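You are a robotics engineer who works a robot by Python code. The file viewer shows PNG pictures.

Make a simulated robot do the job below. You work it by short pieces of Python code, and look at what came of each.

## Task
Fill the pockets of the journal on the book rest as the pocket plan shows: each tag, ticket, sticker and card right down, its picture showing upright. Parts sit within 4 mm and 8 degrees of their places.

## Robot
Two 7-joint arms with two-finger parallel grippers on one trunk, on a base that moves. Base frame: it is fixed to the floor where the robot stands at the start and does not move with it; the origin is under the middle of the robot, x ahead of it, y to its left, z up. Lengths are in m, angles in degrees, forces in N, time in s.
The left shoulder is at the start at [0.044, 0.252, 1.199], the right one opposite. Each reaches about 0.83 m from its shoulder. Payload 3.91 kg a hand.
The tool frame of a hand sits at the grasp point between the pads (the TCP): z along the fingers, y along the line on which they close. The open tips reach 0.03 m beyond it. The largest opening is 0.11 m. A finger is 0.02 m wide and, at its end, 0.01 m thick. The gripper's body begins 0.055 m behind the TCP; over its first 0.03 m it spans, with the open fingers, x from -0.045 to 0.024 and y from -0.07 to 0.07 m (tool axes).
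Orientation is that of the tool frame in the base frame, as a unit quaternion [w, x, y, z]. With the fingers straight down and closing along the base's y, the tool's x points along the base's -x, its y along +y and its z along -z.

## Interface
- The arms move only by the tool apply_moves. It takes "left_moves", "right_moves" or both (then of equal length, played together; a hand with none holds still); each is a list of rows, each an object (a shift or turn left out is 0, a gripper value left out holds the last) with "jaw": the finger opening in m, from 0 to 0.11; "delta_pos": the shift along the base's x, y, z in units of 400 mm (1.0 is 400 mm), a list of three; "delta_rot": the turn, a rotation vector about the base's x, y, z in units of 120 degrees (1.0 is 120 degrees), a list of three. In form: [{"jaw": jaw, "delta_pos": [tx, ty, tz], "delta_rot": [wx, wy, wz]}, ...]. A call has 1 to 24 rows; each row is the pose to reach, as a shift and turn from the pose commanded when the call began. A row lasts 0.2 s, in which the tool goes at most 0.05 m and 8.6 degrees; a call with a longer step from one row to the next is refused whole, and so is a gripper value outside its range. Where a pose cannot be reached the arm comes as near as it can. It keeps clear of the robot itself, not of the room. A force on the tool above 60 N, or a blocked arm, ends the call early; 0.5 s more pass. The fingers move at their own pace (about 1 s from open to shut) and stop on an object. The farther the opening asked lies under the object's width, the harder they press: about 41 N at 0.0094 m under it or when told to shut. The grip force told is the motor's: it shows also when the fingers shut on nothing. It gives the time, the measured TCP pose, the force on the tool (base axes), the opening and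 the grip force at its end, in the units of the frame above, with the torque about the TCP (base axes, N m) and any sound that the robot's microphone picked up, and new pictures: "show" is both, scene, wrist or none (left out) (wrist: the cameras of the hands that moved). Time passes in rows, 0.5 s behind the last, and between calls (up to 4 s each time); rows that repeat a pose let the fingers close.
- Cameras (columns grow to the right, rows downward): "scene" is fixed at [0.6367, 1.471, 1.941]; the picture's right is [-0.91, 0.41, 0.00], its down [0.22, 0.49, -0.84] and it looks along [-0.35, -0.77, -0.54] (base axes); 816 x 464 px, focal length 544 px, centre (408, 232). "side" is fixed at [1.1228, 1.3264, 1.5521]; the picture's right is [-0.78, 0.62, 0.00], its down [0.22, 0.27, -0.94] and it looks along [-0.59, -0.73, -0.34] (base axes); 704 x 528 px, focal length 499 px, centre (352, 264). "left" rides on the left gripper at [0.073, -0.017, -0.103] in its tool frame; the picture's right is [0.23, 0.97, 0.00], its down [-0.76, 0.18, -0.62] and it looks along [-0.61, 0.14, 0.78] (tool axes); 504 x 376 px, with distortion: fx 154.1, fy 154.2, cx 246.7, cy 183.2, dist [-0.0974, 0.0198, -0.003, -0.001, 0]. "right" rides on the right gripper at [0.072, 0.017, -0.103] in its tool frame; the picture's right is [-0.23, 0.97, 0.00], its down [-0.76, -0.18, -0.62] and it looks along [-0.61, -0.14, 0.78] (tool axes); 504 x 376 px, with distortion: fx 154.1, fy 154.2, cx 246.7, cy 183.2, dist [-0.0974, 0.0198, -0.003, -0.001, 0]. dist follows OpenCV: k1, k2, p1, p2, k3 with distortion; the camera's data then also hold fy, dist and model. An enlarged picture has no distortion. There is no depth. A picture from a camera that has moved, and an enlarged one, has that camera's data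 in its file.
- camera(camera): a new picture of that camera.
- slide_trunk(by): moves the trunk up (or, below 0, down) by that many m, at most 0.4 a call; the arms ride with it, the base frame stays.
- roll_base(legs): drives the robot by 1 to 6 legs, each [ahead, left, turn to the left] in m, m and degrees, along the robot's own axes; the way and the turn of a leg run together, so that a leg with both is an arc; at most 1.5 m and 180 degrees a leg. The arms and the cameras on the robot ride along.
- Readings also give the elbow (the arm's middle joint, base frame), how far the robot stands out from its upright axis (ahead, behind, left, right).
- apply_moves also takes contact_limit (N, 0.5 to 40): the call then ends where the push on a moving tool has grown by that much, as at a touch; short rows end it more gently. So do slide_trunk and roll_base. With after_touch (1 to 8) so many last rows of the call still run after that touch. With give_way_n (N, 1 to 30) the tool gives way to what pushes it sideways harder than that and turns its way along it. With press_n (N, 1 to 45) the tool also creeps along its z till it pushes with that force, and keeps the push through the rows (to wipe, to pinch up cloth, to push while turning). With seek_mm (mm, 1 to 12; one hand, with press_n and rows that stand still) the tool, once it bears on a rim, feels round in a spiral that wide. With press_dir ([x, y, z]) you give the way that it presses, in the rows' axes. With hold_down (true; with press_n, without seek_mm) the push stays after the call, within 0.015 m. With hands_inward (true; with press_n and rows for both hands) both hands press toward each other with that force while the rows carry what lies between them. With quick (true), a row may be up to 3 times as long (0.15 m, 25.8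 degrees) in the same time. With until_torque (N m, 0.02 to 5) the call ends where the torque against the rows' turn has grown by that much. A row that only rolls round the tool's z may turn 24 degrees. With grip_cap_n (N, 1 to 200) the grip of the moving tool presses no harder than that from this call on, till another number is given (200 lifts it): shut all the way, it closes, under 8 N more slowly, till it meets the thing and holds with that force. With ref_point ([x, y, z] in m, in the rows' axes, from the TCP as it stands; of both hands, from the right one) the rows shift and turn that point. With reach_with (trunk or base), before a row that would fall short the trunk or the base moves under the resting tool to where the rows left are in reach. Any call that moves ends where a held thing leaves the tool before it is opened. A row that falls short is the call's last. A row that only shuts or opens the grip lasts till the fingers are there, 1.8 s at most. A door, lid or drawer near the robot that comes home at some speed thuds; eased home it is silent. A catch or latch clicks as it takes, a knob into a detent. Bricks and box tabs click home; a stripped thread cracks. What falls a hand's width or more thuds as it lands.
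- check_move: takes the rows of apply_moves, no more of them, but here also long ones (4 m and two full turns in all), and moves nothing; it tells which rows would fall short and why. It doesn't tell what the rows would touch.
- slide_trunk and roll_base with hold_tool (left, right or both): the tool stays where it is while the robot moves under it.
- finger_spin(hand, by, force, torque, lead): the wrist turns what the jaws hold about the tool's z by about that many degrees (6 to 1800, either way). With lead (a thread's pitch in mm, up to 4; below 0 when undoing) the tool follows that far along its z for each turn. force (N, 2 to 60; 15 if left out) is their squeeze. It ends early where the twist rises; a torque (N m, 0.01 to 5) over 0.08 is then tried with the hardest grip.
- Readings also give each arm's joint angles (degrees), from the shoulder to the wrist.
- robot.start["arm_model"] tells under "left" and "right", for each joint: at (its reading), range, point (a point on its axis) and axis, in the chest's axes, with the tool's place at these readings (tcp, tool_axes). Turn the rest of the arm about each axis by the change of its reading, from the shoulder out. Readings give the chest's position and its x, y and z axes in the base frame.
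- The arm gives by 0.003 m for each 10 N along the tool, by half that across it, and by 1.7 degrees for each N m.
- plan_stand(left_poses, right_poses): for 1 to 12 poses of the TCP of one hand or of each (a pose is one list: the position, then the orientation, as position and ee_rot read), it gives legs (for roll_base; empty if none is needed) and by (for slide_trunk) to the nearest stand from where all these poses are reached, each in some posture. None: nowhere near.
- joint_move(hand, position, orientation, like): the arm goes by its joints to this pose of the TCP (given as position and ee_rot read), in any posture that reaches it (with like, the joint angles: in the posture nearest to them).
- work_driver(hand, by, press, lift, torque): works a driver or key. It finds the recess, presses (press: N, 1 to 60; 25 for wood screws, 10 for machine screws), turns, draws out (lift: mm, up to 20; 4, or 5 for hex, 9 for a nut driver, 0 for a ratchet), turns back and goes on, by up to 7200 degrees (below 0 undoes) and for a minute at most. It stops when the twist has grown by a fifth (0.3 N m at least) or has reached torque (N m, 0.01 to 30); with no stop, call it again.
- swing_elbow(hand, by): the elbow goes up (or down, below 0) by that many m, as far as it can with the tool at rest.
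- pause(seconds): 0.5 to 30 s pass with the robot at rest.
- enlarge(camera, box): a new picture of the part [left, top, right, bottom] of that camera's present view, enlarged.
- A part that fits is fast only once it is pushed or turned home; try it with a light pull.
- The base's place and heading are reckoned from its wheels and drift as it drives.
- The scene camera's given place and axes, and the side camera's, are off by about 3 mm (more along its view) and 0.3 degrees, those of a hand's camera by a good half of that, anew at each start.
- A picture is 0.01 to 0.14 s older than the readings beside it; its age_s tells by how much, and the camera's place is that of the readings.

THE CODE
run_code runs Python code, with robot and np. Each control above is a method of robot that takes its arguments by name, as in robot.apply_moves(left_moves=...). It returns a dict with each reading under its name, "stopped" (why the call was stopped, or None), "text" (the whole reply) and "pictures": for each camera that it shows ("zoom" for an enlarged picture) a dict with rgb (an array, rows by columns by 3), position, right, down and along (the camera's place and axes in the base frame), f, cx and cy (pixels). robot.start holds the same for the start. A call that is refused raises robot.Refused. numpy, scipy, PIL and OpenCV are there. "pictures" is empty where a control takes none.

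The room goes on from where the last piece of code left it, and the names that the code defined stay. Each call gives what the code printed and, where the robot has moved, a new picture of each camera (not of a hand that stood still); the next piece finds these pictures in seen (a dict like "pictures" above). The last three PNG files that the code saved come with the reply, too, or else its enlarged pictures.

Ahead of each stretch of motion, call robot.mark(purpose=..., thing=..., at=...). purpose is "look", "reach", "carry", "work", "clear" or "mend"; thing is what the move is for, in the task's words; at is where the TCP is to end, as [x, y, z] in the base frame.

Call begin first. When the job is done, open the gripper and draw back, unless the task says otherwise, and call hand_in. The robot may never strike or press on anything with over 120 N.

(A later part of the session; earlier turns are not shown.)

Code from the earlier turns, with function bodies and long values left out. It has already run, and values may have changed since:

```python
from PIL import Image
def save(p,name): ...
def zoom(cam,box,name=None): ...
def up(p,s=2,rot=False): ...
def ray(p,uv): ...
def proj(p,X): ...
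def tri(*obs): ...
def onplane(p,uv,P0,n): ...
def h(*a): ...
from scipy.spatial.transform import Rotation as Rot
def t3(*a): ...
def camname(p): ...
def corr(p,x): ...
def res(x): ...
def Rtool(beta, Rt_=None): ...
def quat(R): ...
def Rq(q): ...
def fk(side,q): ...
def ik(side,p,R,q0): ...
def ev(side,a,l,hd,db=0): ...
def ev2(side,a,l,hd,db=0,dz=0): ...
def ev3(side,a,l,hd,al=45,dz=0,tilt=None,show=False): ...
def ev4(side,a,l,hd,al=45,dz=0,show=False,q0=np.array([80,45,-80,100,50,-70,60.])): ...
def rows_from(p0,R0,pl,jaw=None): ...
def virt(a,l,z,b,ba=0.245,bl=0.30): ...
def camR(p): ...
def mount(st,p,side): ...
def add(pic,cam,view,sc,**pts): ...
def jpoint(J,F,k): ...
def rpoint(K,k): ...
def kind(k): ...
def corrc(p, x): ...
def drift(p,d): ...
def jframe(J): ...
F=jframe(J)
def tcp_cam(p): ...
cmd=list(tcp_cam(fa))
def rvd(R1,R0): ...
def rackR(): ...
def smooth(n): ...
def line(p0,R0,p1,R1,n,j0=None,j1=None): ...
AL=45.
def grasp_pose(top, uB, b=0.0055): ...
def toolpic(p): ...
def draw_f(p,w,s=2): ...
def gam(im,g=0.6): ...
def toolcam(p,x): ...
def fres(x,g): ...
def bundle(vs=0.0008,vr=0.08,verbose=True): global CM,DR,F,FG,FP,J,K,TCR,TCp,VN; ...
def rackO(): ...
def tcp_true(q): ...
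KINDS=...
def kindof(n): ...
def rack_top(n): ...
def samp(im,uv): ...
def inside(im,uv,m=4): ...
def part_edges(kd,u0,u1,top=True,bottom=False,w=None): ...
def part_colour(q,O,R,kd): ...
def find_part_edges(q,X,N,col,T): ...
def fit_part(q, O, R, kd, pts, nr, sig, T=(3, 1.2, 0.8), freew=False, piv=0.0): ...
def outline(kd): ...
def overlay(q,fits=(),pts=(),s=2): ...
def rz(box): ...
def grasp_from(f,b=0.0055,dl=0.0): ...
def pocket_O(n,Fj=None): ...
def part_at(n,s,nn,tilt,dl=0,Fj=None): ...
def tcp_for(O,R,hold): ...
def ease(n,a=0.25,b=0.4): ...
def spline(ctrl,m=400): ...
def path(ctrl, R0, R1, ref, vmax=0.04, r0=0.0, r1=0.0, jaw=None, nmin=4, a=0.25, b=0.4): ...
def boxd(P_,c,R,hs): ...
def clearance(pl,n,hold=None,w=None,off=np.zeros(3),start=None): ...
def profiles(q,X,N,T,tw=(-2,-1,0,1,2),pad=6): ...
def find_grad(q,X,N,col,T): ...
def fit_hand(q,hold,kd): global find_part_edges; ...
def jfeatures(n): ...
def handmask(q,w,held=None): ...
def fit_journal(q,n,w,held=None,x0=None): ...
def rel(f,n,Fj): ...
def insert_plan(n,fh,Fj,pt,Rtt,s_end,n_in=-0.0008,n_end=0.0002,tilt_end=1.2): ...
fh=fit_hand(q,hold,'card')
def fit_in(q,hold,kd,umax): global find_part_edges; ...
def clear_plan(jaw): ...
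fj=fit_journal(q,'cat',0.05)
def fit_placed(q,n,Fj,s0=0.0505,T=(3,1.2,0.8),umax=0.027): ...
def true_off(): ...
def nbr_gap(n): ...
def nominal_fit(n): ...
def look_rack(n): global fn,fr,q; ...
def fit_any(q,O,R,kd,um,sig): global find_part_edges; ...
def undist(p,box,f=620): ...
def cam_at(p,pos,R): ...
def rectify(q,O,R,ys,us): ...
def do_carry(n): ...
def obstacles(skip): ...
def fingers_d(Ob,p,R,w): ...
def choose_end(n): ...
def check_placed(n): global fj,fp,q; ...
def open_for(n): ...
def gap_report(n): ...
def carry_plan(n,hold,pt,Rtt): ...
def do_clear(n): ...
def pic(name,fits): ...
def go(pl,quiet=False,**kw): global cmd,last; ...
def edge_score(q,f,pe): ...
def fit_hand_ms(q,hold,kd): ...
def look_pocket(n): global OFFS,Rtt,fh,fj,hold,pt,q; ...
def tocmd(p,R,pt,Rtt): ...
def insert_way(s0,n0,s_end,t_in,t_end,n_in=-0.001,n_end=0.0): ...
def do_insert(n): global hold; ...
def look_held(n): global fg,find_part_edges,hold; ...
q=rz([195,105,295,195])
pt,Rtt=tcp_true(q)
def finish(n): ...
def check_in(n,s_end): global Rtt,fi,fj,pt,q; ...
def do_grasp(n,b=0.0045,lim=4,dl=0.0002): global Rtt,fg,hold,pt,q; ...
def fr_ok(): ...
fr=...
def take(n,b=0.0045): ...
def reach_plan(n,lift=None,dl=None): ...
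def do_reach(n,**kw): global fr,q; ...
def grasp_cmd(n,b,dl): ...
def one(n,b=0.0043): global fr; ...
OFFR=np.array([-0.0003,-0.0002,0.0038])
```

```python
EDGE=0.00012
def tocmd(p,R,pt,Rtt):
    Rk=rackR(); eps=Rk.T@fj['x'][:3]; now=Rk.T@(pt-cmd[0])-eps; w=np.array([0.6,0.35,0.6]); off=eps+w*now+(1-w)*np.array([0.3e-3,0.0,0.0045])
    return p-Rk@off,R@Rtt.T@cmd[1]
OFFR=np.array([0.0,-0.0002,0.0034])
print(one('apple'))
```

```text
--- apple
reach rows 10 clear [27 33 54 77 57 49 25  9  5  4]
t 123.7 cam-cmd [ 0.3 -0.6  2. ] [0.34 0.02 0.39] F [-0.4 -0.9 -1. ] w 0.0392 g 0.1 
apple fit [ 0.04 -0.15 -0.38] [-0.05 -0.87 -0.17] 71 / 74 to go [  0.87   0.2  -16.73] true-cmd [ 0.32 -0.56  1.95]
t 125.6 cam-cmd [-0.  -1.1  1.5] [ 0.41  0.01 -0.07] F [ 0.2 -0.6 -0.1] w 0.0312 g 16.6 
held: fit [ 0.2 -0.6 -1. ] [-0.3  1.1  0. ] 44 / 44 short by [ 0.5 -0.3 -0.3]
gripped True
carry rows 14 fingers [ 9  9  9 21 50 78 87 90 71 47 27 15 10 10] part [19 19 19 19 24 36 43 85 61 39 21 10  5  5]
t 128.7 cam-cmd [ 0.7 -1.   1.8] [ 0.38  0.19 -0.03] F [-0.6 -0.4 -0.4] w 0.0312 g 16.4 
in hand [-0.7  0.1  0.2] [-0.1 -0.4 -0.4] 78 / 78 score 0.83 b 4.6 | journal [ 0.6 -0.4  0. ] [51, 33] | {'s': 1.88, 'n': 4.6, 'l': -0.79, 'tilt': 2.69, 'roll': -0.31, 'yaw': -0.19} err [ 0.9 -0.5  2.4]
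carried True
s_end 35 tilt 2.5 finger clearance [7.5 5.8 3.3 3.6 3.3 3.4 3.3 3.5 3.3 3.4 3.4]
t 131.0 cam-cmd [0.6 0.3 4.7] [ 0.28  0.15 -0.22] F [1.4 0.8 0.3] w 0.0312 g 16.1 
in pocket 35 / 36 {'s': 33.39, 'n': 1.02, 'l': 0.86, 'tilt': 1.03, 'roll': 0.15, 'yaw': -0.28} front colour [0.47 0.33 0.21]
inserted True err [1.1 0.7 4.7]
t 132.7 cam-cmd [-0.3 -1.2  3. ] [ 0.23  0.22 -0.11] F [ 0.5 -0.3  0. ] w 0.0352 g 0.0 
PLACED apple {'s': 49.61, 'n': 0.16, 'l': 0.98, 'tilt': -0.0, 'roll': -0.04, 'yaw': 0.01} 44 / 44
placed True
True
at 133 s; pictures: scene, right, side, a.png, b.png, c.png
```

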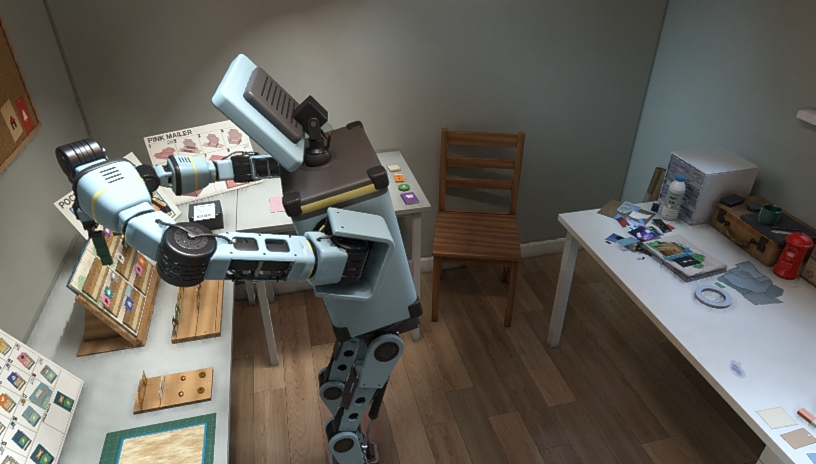

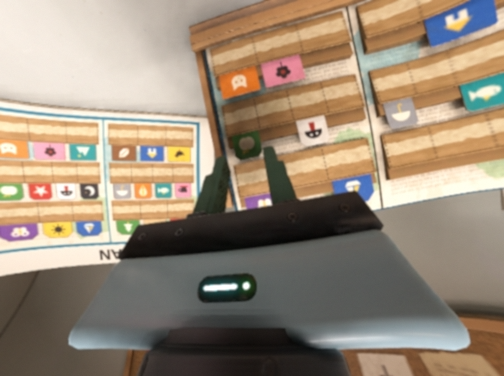

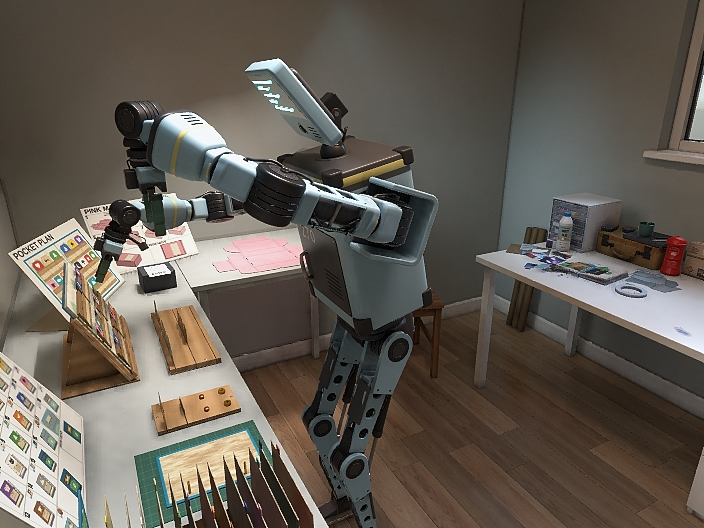

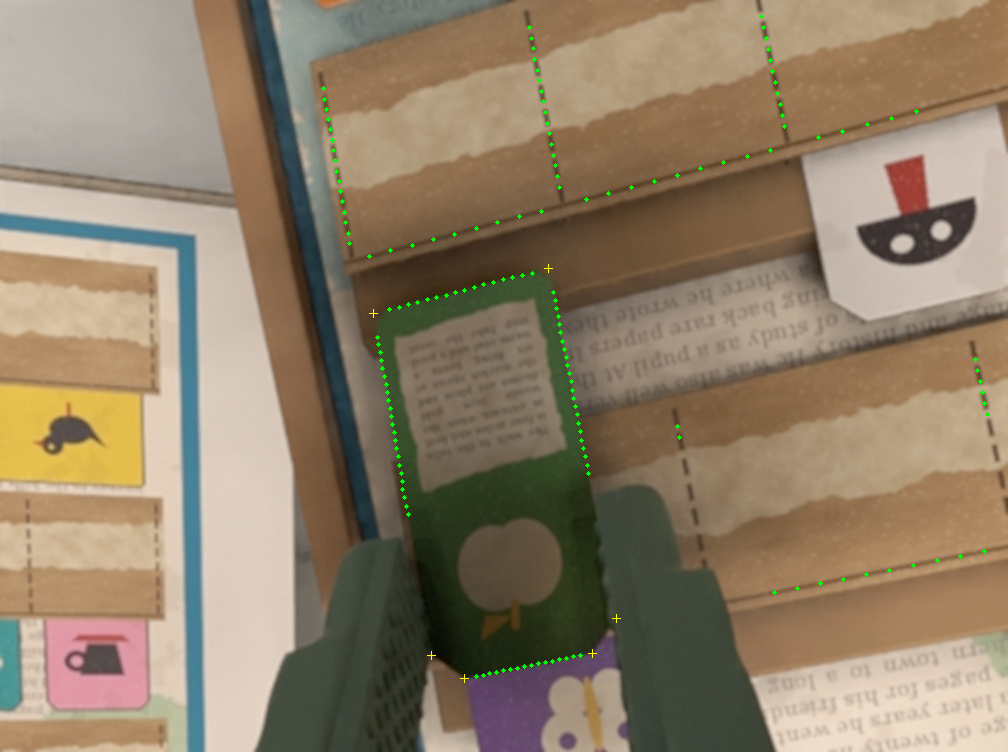

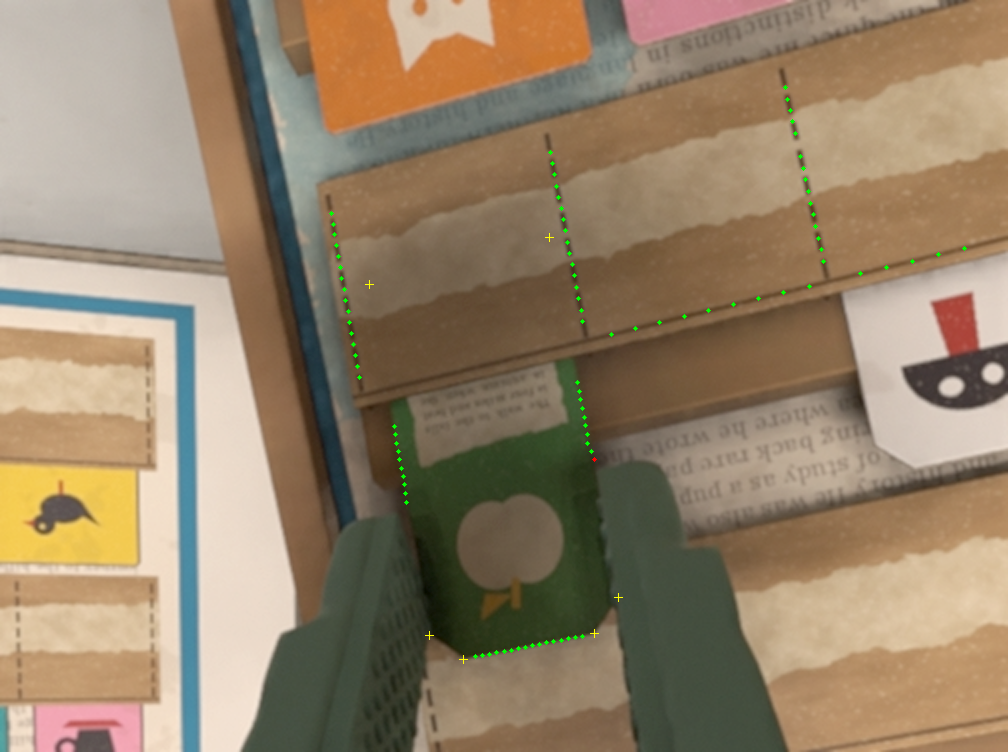

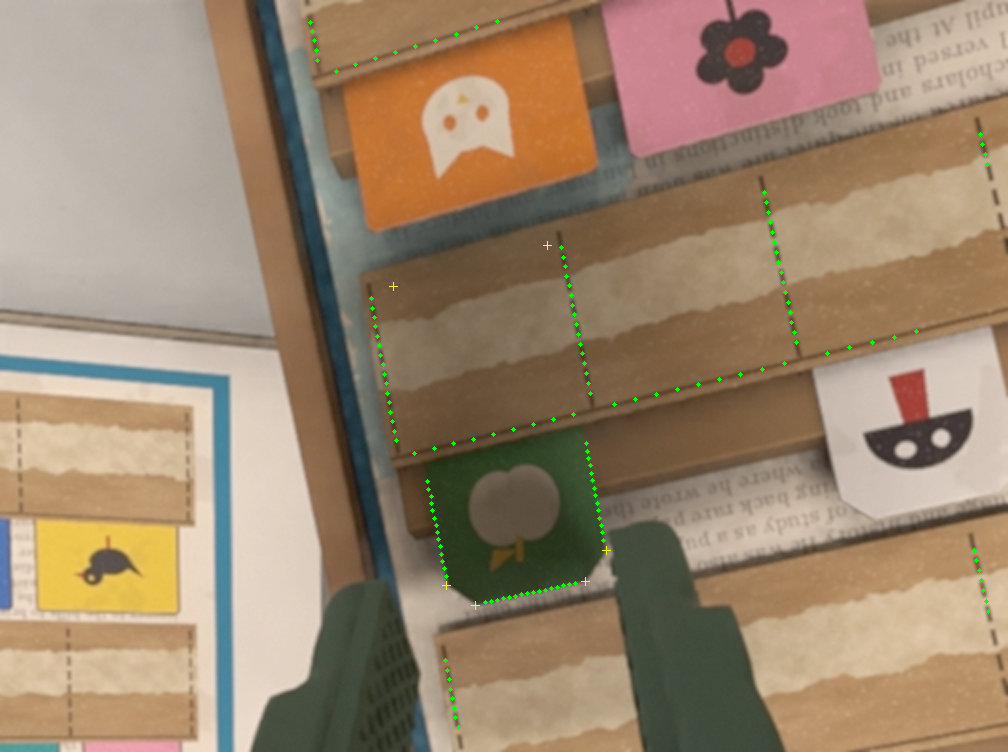

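```python
OFFR=np.array([0.0,-0.0003,0.0028])
def reach_plan(n,lift=None,dl=None,b=0.0045):
    pt,Rtt=true_off(); jaw,dl0=open_for(n); dl=dl0 if dl is None else dl; f=nominal_fit(n); gp,gR=grasp_from(f,dl=dl,b=b); Z=np.array([0,0,1.]); a_=rackR()[:,0]
    pre=gp+Z*(lift or (-KINDS[f['kd']]['uB']+b+0.003)); c1=pre-rackR()@OFFR; cR1=Rot.from_rotvec(-rackR()@np.radians([0.3,0.25,0.1])).as_matrix()@gR
    ref=np.array([0,0,0.03]); A=cmd[0]+cmd[1]@ref; B=c1+cR1@ref; d=B-A; dh=d-d[2]*Z
    M=A+0.5*dh; M[2]=max(0.5*(A[2]+B[2])+0.012,0.915); x=0.006 if lift else 0
    ctrl=[A,A+0.03*F['rn'],M,B+(0.040+x)*Z+0.004*a_,B+(0.018+x)*Z,B]
    return path(ctrl,cmd[1],cR1,ref,vmax=0.045 if not lift else 0.04,r0=0.0,r1=0.02,jaw=jaw,b=0.45 if not lift else 0.55),gp,jaw,dl
def entry(f):
    # depth of the finger's lower face under the part's top, at the part's front face
    pt,Rtt=tcp_true(q); return (FG[2]-(Rtt.T@(f['O']-pt))[2])/np.cos(np.radians(AL))
fr=do_reach('sun',lift=0.0185,dl=0.0022,b=0.0065); qq,fn,gap=gap_report('sun'); print('entry',entry(fr)*1000,entry(fn)*1000,np.round(fn['x'][:3]*1000,2),np.round(np.degrees(fn['x'][3:6]),2))
pic('a.png',[fr]); Image.fromarray(overlay(qq,[fn],[],2)).save('b.png')
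```

```text
reach rows 15 clear [26 30 39 56 72 76 59 49 47 31 19 11  6  5  4]
t 136.0 cam-cmd [ 1.4 -0.1  2.7] [0.31 0.45 0.2 ] F [ 0.4  0.4 -1.3] w 0.0482 g 0.0 
sun fit [ 0.99 -0.17 -0.31] [ 0.07  0.02 -0.15] 68 / 70 to go [ -1.4   -2.59 -18.68] true-cmd [ 1.39 -0.06  2.7 ]
neighbour heart 70 / 70 own edge -25.1 neighbour edge -35.87 gap 10.77 finger -24.1 -34.1
entry 3.40573299694407 4.366295733310798 [-0.66  0.33  0.21] [ 0.03 -0.08 -0.2 ]
at 136 s; pictures: scene, right, side, a.png, b.png
```

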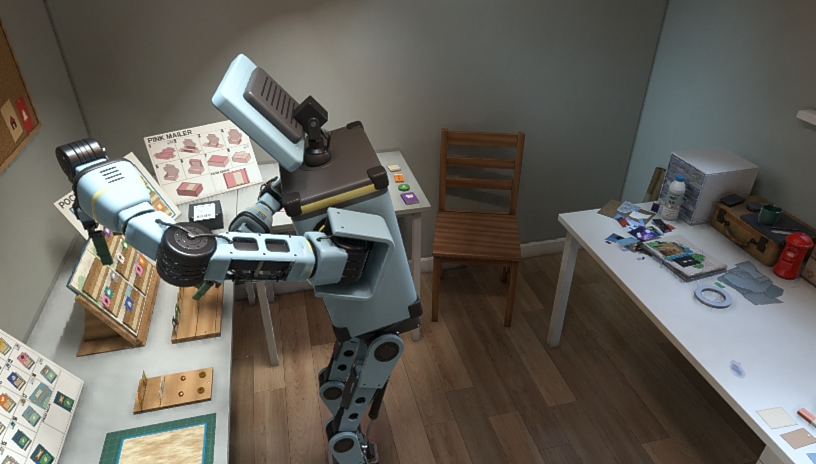

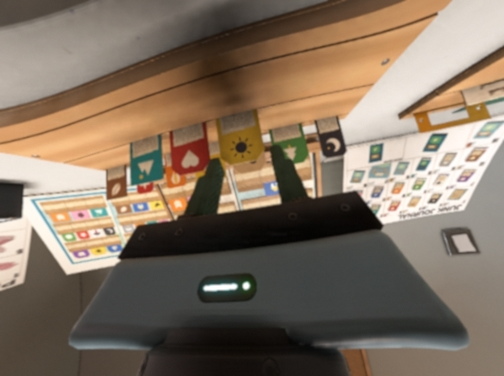

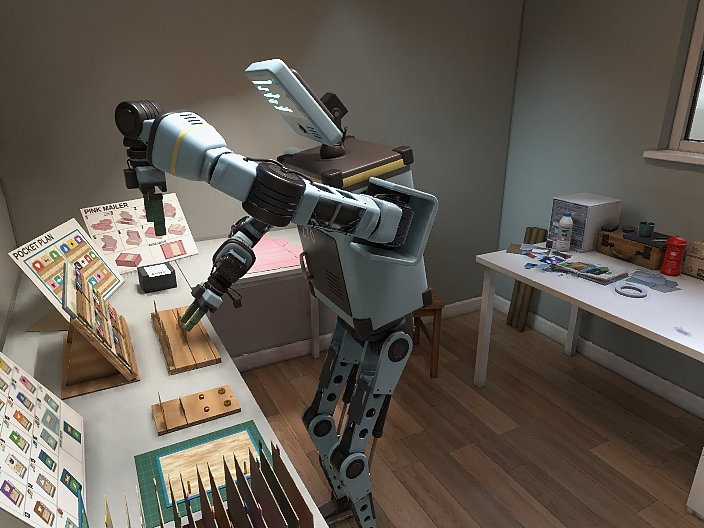

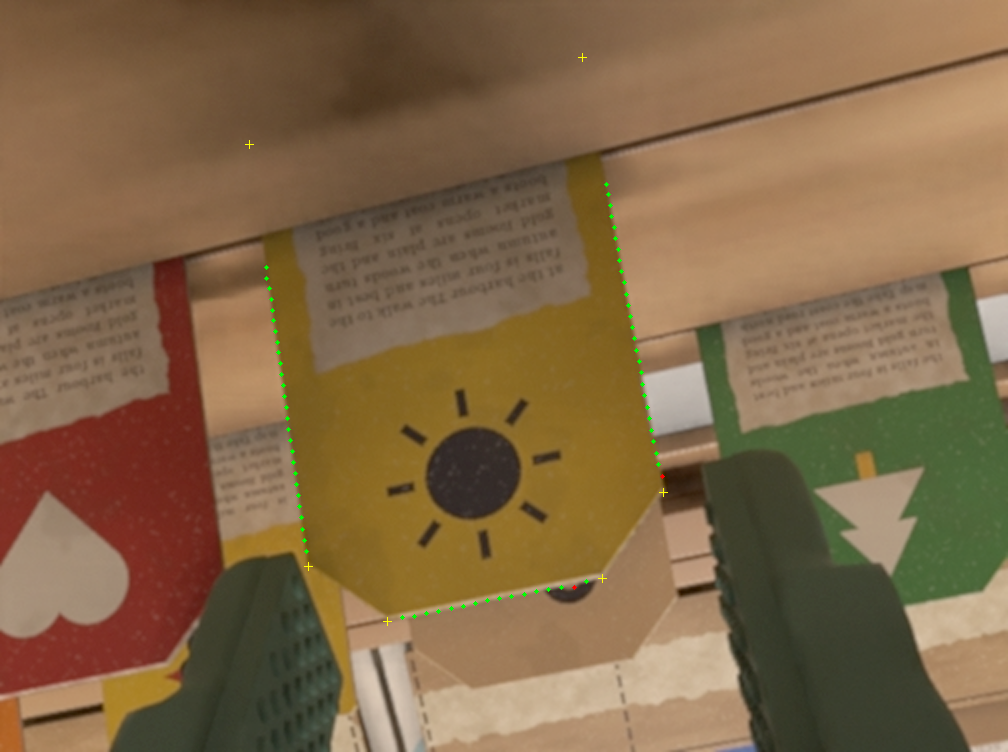

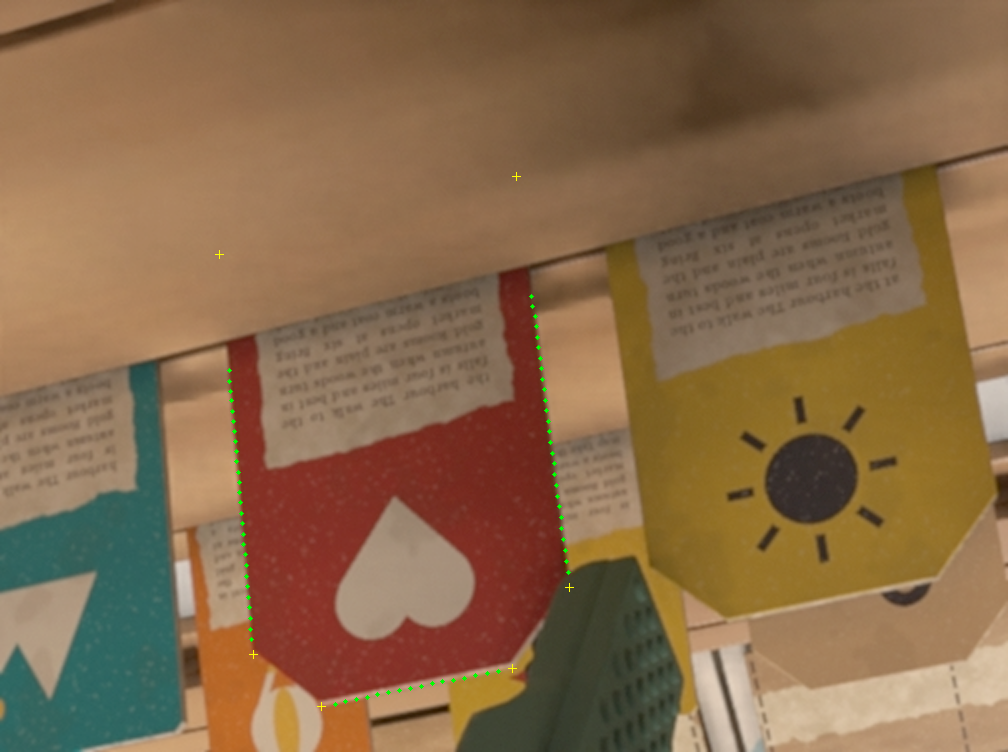

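```python
def tight_grasp(n,way,e0=None,da=0.0,lim=6):
    global q,pt,Rtt
    pt,Rtt=tcp_true(q); Rk=rackR(); e0=entry(fr) if e0 is None else e0; kd=kindof(n)
    ov=-last['right_width']/2-0.0002-((fr['O']-pt)@Rk[:,1]-KINDS[kd]['w']/2); print('overlap now',round(ov*1000,2),'entry',round(e0*1000,2))
    pl=[(cmd[0]+Rk@np.array([da,l/1000-ov,-(e/1000-e0-da)]),cmd[1],0.0485) for e,l in way]; pl.append((pl[-1][0],cmd[1],0.040))
    robot.mark(purpose='reach',thing=n+' '+kd,at=[float(v) for v in pl[-1][0]])
    r=go(pl,contact_limit=lim); q=rz([195,105,295,195]); pt,Rtt=tcp_true(q)
    return r['stopped'] is None and look_held(n)
WTT=[(6.5,1.0),(9.3,1.0),(10.3,0.8),(10.8,-0.7),(12.5,-0.9),(17,-0.6),(20.8,-0.4)]
ok=tight_grasp('sun',WTT,e0=0.0035,da=-0.0004); print(ok); pic('a.png',[fg] if ok else []); zoom('side',[170,300,215,345],'b.png');
```

```text
overlap now 0.8 entry 3.5
t 138.3 cam-cmd [ 1.5 -0.9  3.6] [0.36 0.42 0.25] F [ 0.2 -0.2  0.3] w 0.0441 g 15.9 
held: fit [ 2.   0.4 -0. ] [ 0.4  1.3 -0. ] 38 / 38 short by [-0.4 -0.  -2. ]
True
at 138 s; pictures: scene, right, side, a.png, b.png
```

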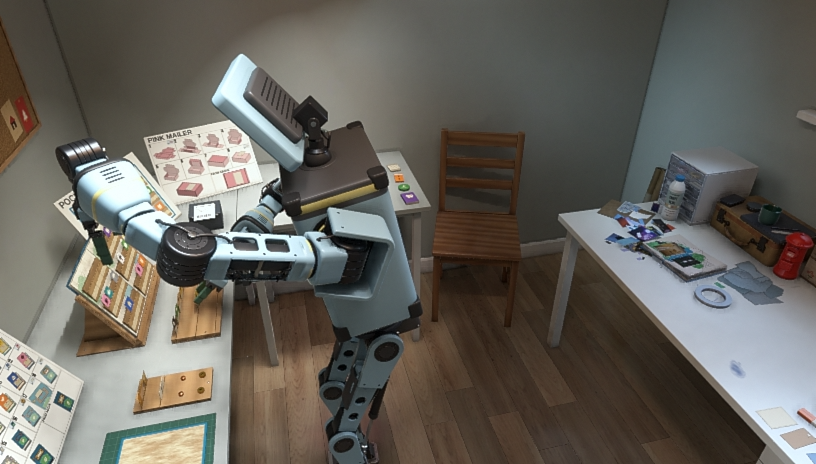

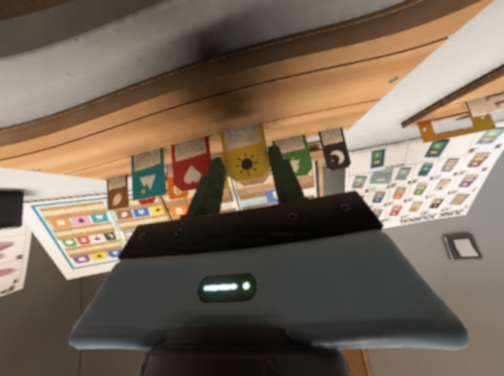

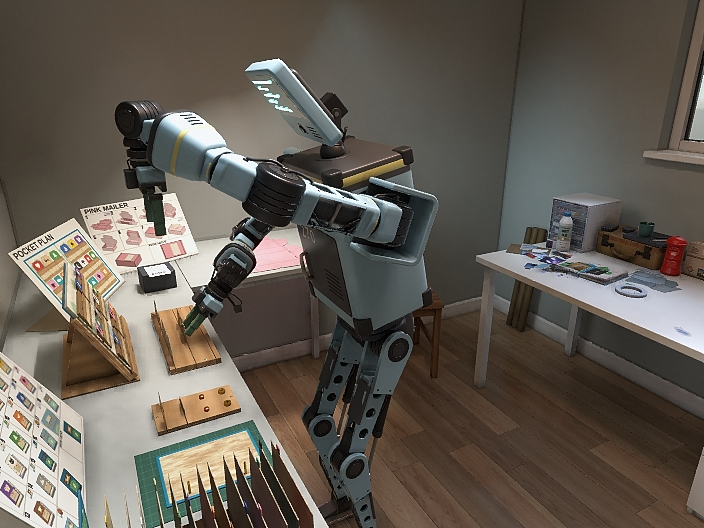

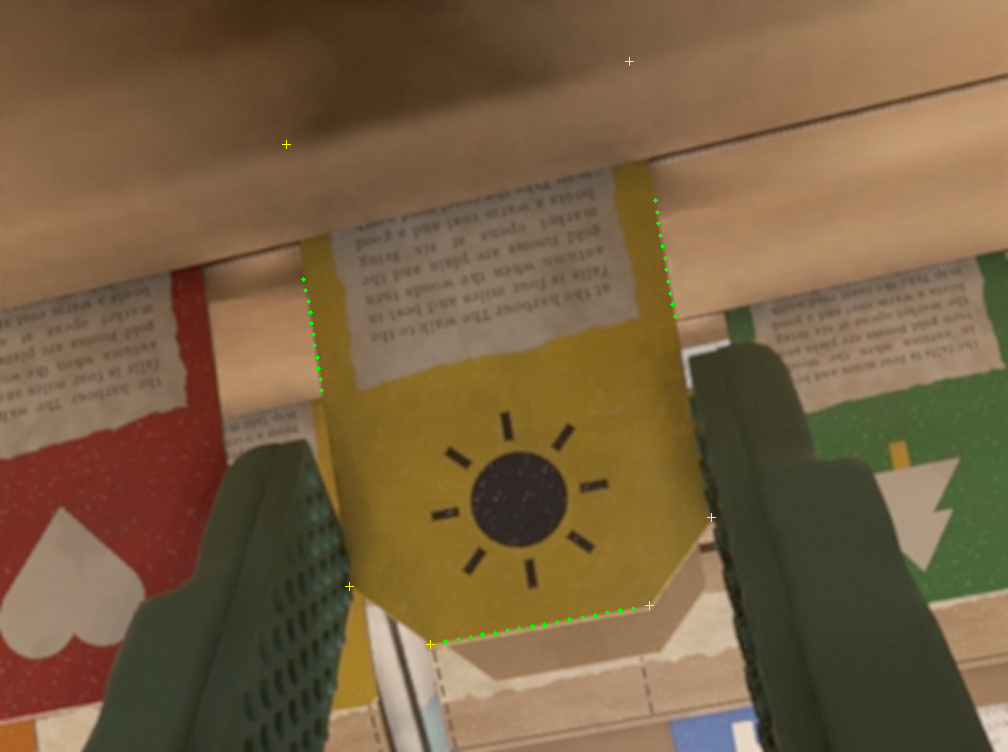

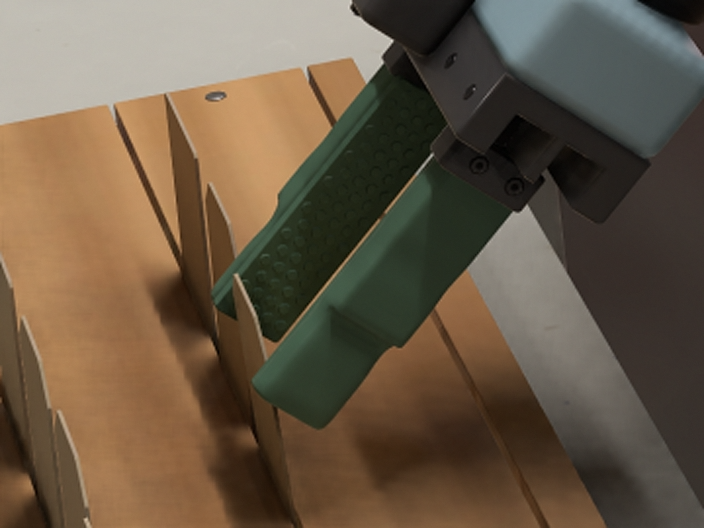

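```python
def fingers_d(Ob,p,R,w):
    return min(boxd(Ob,p+R@np.array([0,sg*(w/2+0.0056),0]),R,np.array([0.01,0.0056,0.03])) for sg in(1,-1))
def rest(n):
    ok=do_carry(n); print('carried',ok); pic('a.png',[fh,fj])
    return ok and finish(n)
print(rest('sun'))
```

```text
carry rows 17 fingers [ 2  2  3 15 40 71 92 99 99 85 68 55 46 36 29 26 25] part [11 12 12 13 14 38 50 99 99 76 62 48 31 17  8  4  4]
t 142.0 cam-cmd [0.  0.2 4.3] [0.26 0.18 0.09] F [-0.6  0.2 -0.3] w 0.0441 g 16.5 
in hand [ 1.7 -0.1 -0.1] [ 0.1  1.1 -0.2] 72 / 72 score 1.0 b 3.4 | journal [-0.6 -0.6  0.8] [56, 36] | {'s': 0.95, 'n': 4.47, 'l': 0.66, 'tilt': 1.62, 'roll': -0.16, 'yaw': -0.18} err [0.5 0.8 3.5]
carried True
s_end 30 tilt 2.5 finger clearance [24.9 22.5 19.1 16.1 12.8 10.7  8.3  6.   4.8  3.6]
t 144.3 cam-cmd [ 1.2 -0.1  3.6] [ 0.23  0.3  -0.08] F [0.1 0.5 0.3] w 0.0441 g 16.4 
in pocket 38 / 38 {'s': 30.2, 'n': 1.3, 'l': -0.05, 'tilt': 0.59, 'roll': 0.02, 'yaw': -0.35} front colour [0.47 0.33 0.2 ]
inserted True err [1.2 0.2 3.4]
t 146.0 cam-cmd [ 1.9 -0.3  3.8] [ 0.19  0.31 -0.15] F [-0.8 -0.   0.9] w 0.0482 g 0.0 
PLACED sun {'s': 49.78, 'n': 0.35, 'l': -0.78, 'tilt': -0.03, 'roll': -0.03, 'yaw': -0.03} 40 / 40
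placed True
True
at 146 s; pictures: scene, right, side, a.png, b.png, c.png
```

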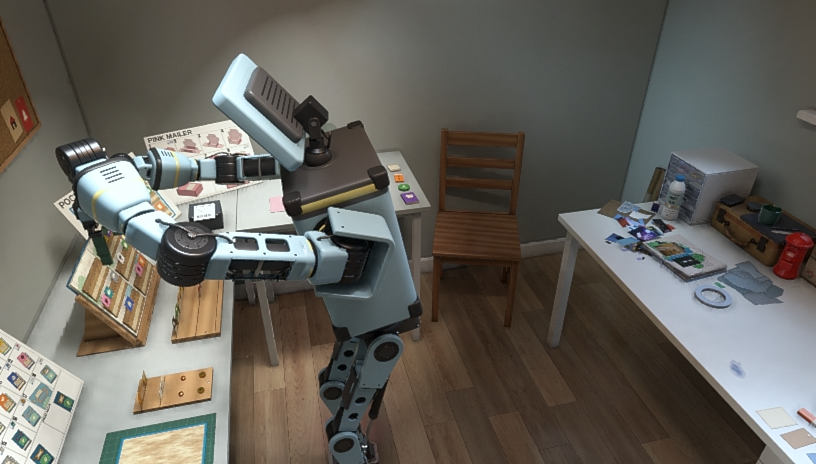

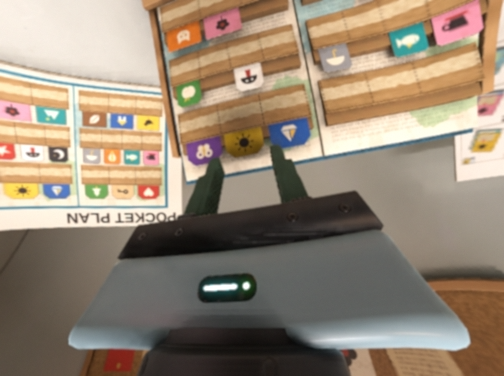

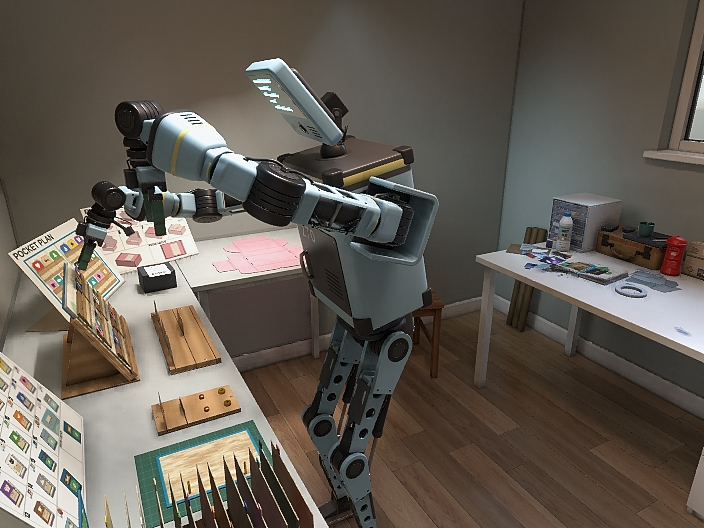

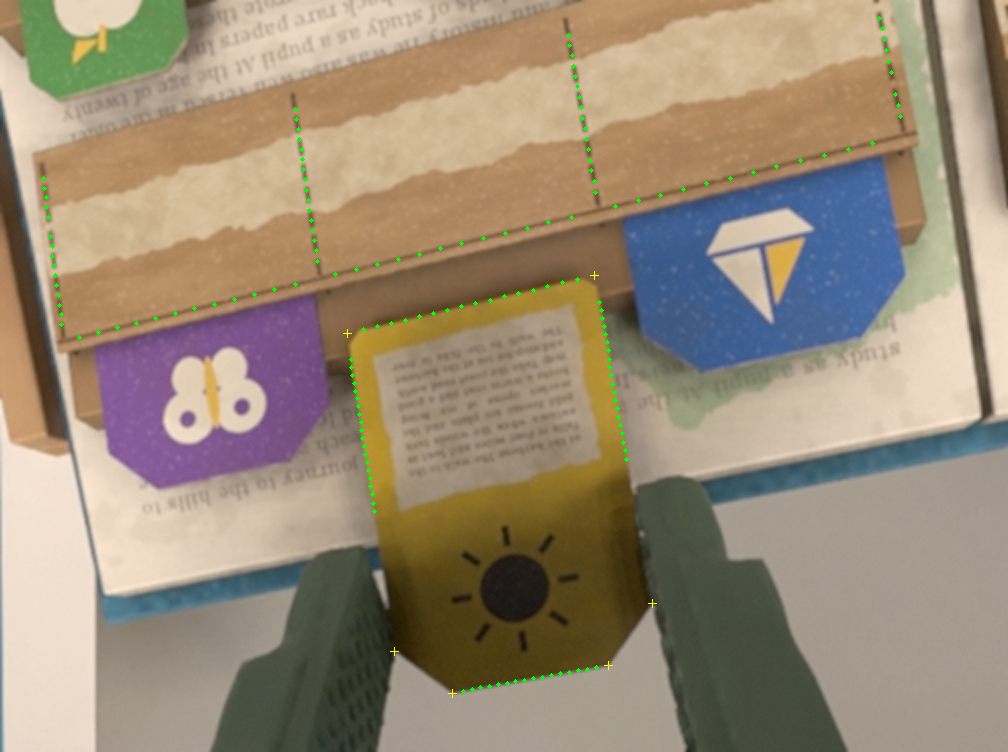

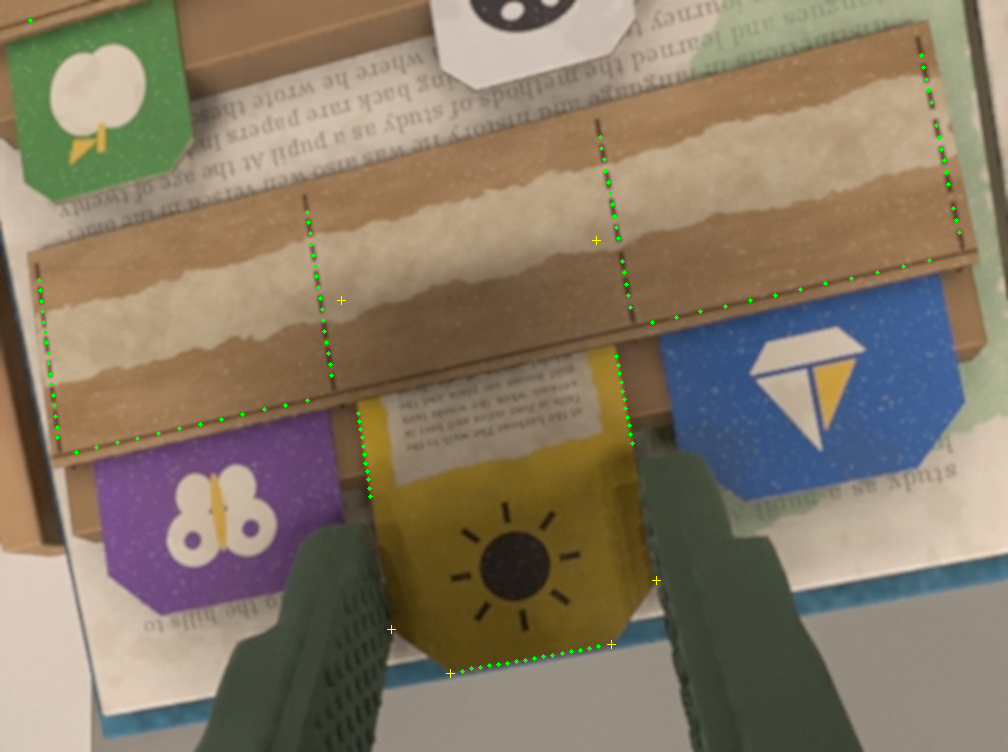

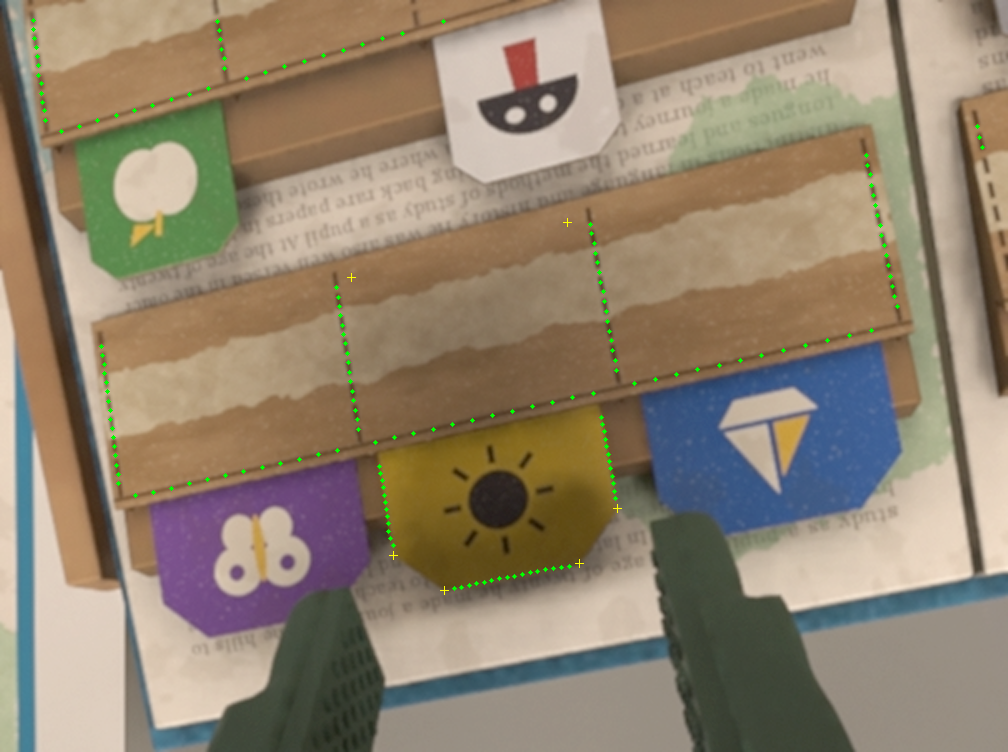

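```python
OFFR=np.array([0.0008,0.0,0.003])
fr=do_reach('heart',lift=0.0188,dl=0.004,b=0.005); qq,fn,gap=gap_report('heart'); print('entry',entry(fr)*1000,entry(fn)*1000,np.round(fn['x'][:3]*1000,2),np.round(np.degrees(fn['x'][3:6]),2))
pic('a.png',[fr]); Image.fromarray(overlay(qq,[fn],[],2)).save('b.png')
```

```text
reach rows 15 clear [26 29 39 58 75 86 87 65 55 33 17  8  4  3  3]
t 149.1 cam-cmd [-0.5 -0.3  3.8] [0.41 0.49 0.11] F [ 0.2  0.3 -0.1] w 0.0482 g 0.0 
heart fit [-0.45 -1.19  0.19] [-0.08 -0.81 -0.1 ] 69 / 70 to go [  1.51  -4.91 -19.38] true-cmd [-0.46 -0.3   3.77]
neighbour mountain 74 / 80 own edge -27.39 neighbour edge -37.58 gap 10.19 finger -24.1 -34.1
entry 0.012406748143407411 0.0961942022920361 [ 0.01  0.91 -0.03] [ 0.06  0.01 -0.08]
at 149 s; pictures: scene, right, side, a.png, b.png
```

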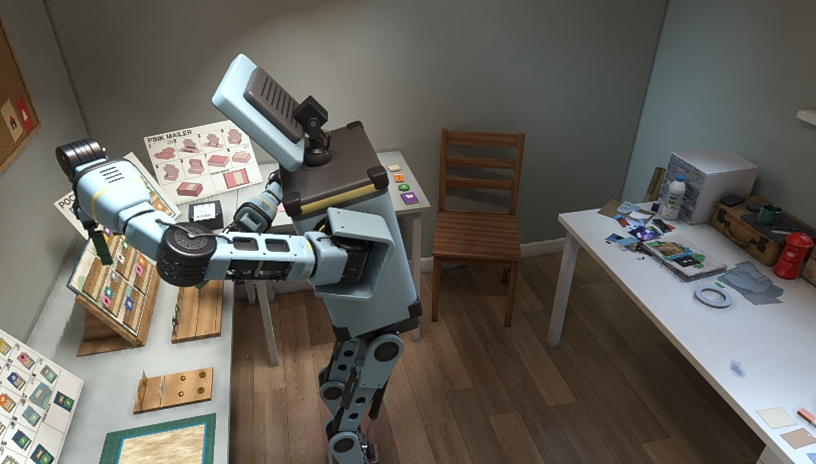

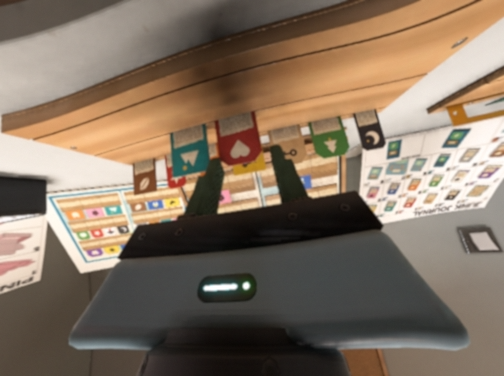

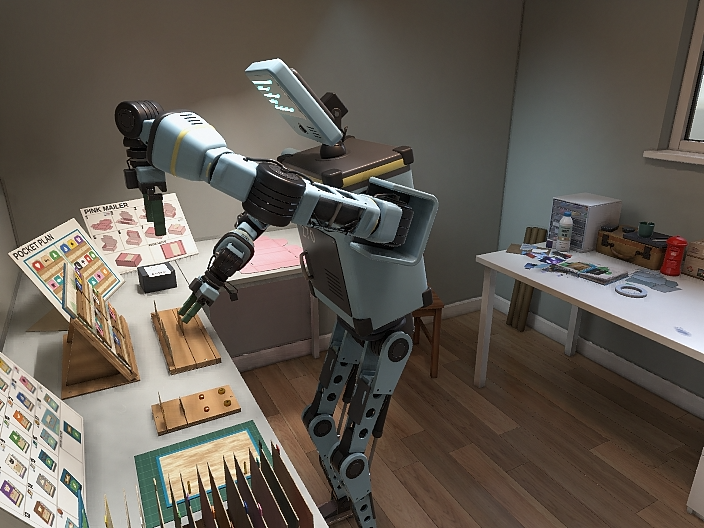

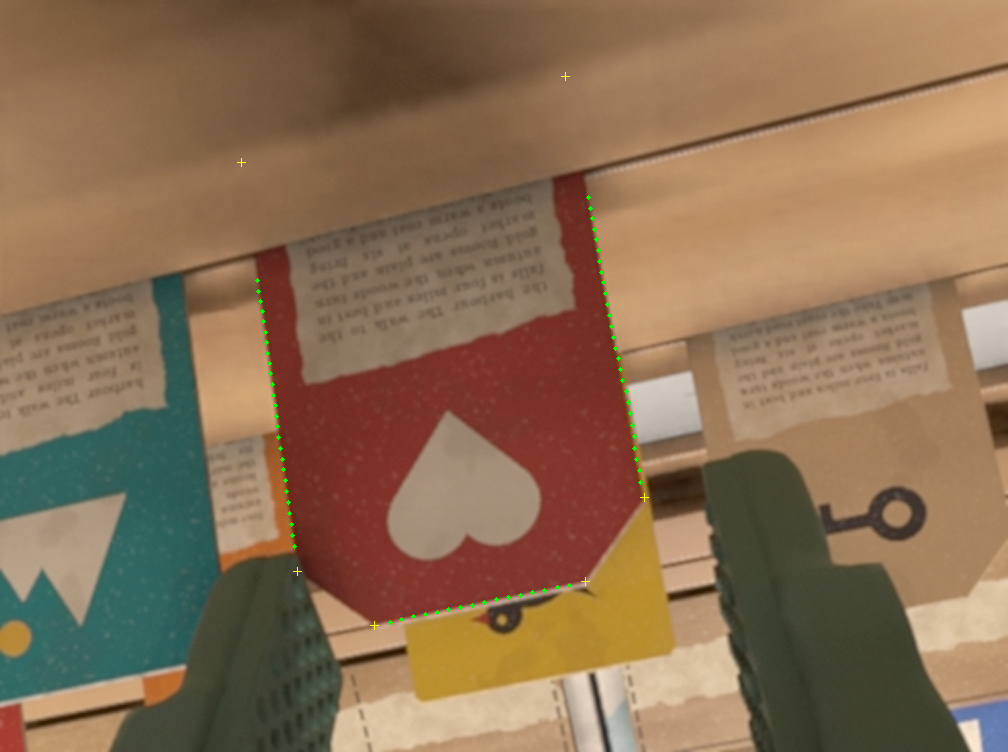

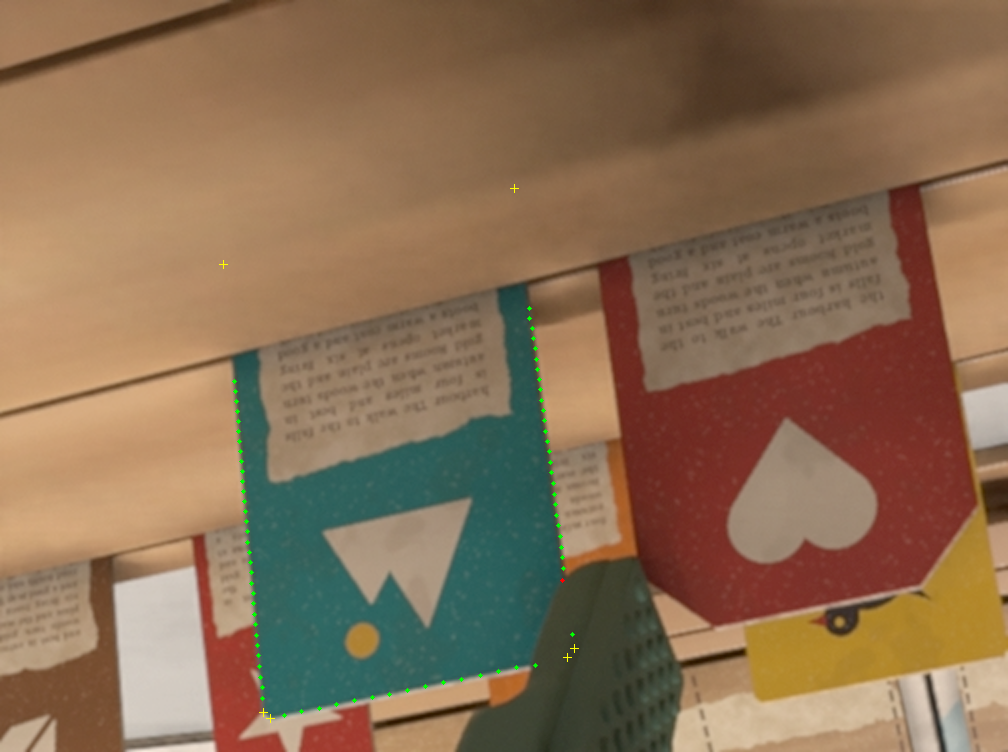

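```python
WTC=[(3.3,2.3),(5.0,1.3),(6.0,-0.8),(10.5,-0.9),(15.3,-0.6),(19.8,-0.4)]
ok=tight_grasp('heart',WTC,da=0.001); print(ok); pic('a.png',[fg] if ok else [])
if ok: print(rest('heart'))
```

```text
overlap now 3.09 entry 0.01
t 151.2 cam-cmd [ 0.4 -0.2  3.3] [ 0.39  0.51 -0.01] F [ 0.5 -0.1 -0.5] w 0.0444 g 16.6 
held: fit [ 1.   1.3 -0.6] [ 0.3  0.3 -0. ] 38 / 38 short by [-0.4 -0.1 -0.7]
True
carry rows 17 fingers [ 2  2  3 11 37 71 90 99 99 86 73 63 48 35 28 25 25] part [11 11 12 14 19 39 49 99 99 76 63 48 31 18  9  5  5]
t 155.0 cam-cmd [0.2 0.1 4.2] [ 0.45  0.22 -0.13] F [-0.1 -0.3 -0.5] w 0.0444 g 16.6 
in hand [ 1.4 -0.1 -0.1] [ 0.2  2.3 -0.3] 72 / 72 score 0.98 b 4.0 | journal [-0.6 -1.2 -0.1] [48, 24] | {'s': 1.26, 'n': 6.7, 'l': 1.13, 'tilt': 0.51, 'roll': 0.14, 'yaw': -0.16} err [-0.1  1.3  3.7]
carried True
s_end 35 tilt 2.5 finger clearance [24.6 21.6 17.8 14.8 11.6  9.9  9.3  8.7  8.1  7.8  7.8]
t 157.3 cam-cmd [ 0.4 -0.6  4.6] [0.45 0.34 0.18] F [ 0.4 -0.6 -0.4] w 0.0444 g 16.4 
in pocket 32 / 32 {'s': 34.52, 'n': 1.21, 'l': 0.47, 'tilt': 0.9, 'roll': 0.01, 'yaw': 0.13} front colour [0.47 0.33 0.2 ]
inserted True err [0.5 0.7 4.4]
t 159.2 cam-cmd [ 0.4 -1.7  4. ] [0.22 0.29 0.3 ] F [0.9 0.4 0. ] w 0.0478 g 0.1 
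PLACED heart {'s': 49.57, 'n': 0.15, 'l': 0.9, 'tilt': 0.01, 'roll': 0.04, 'yaw': 0.01} 40 / 40
placed True
True
at 159 s; pictures: scene, right, side, a.png, b.png, c.png
```

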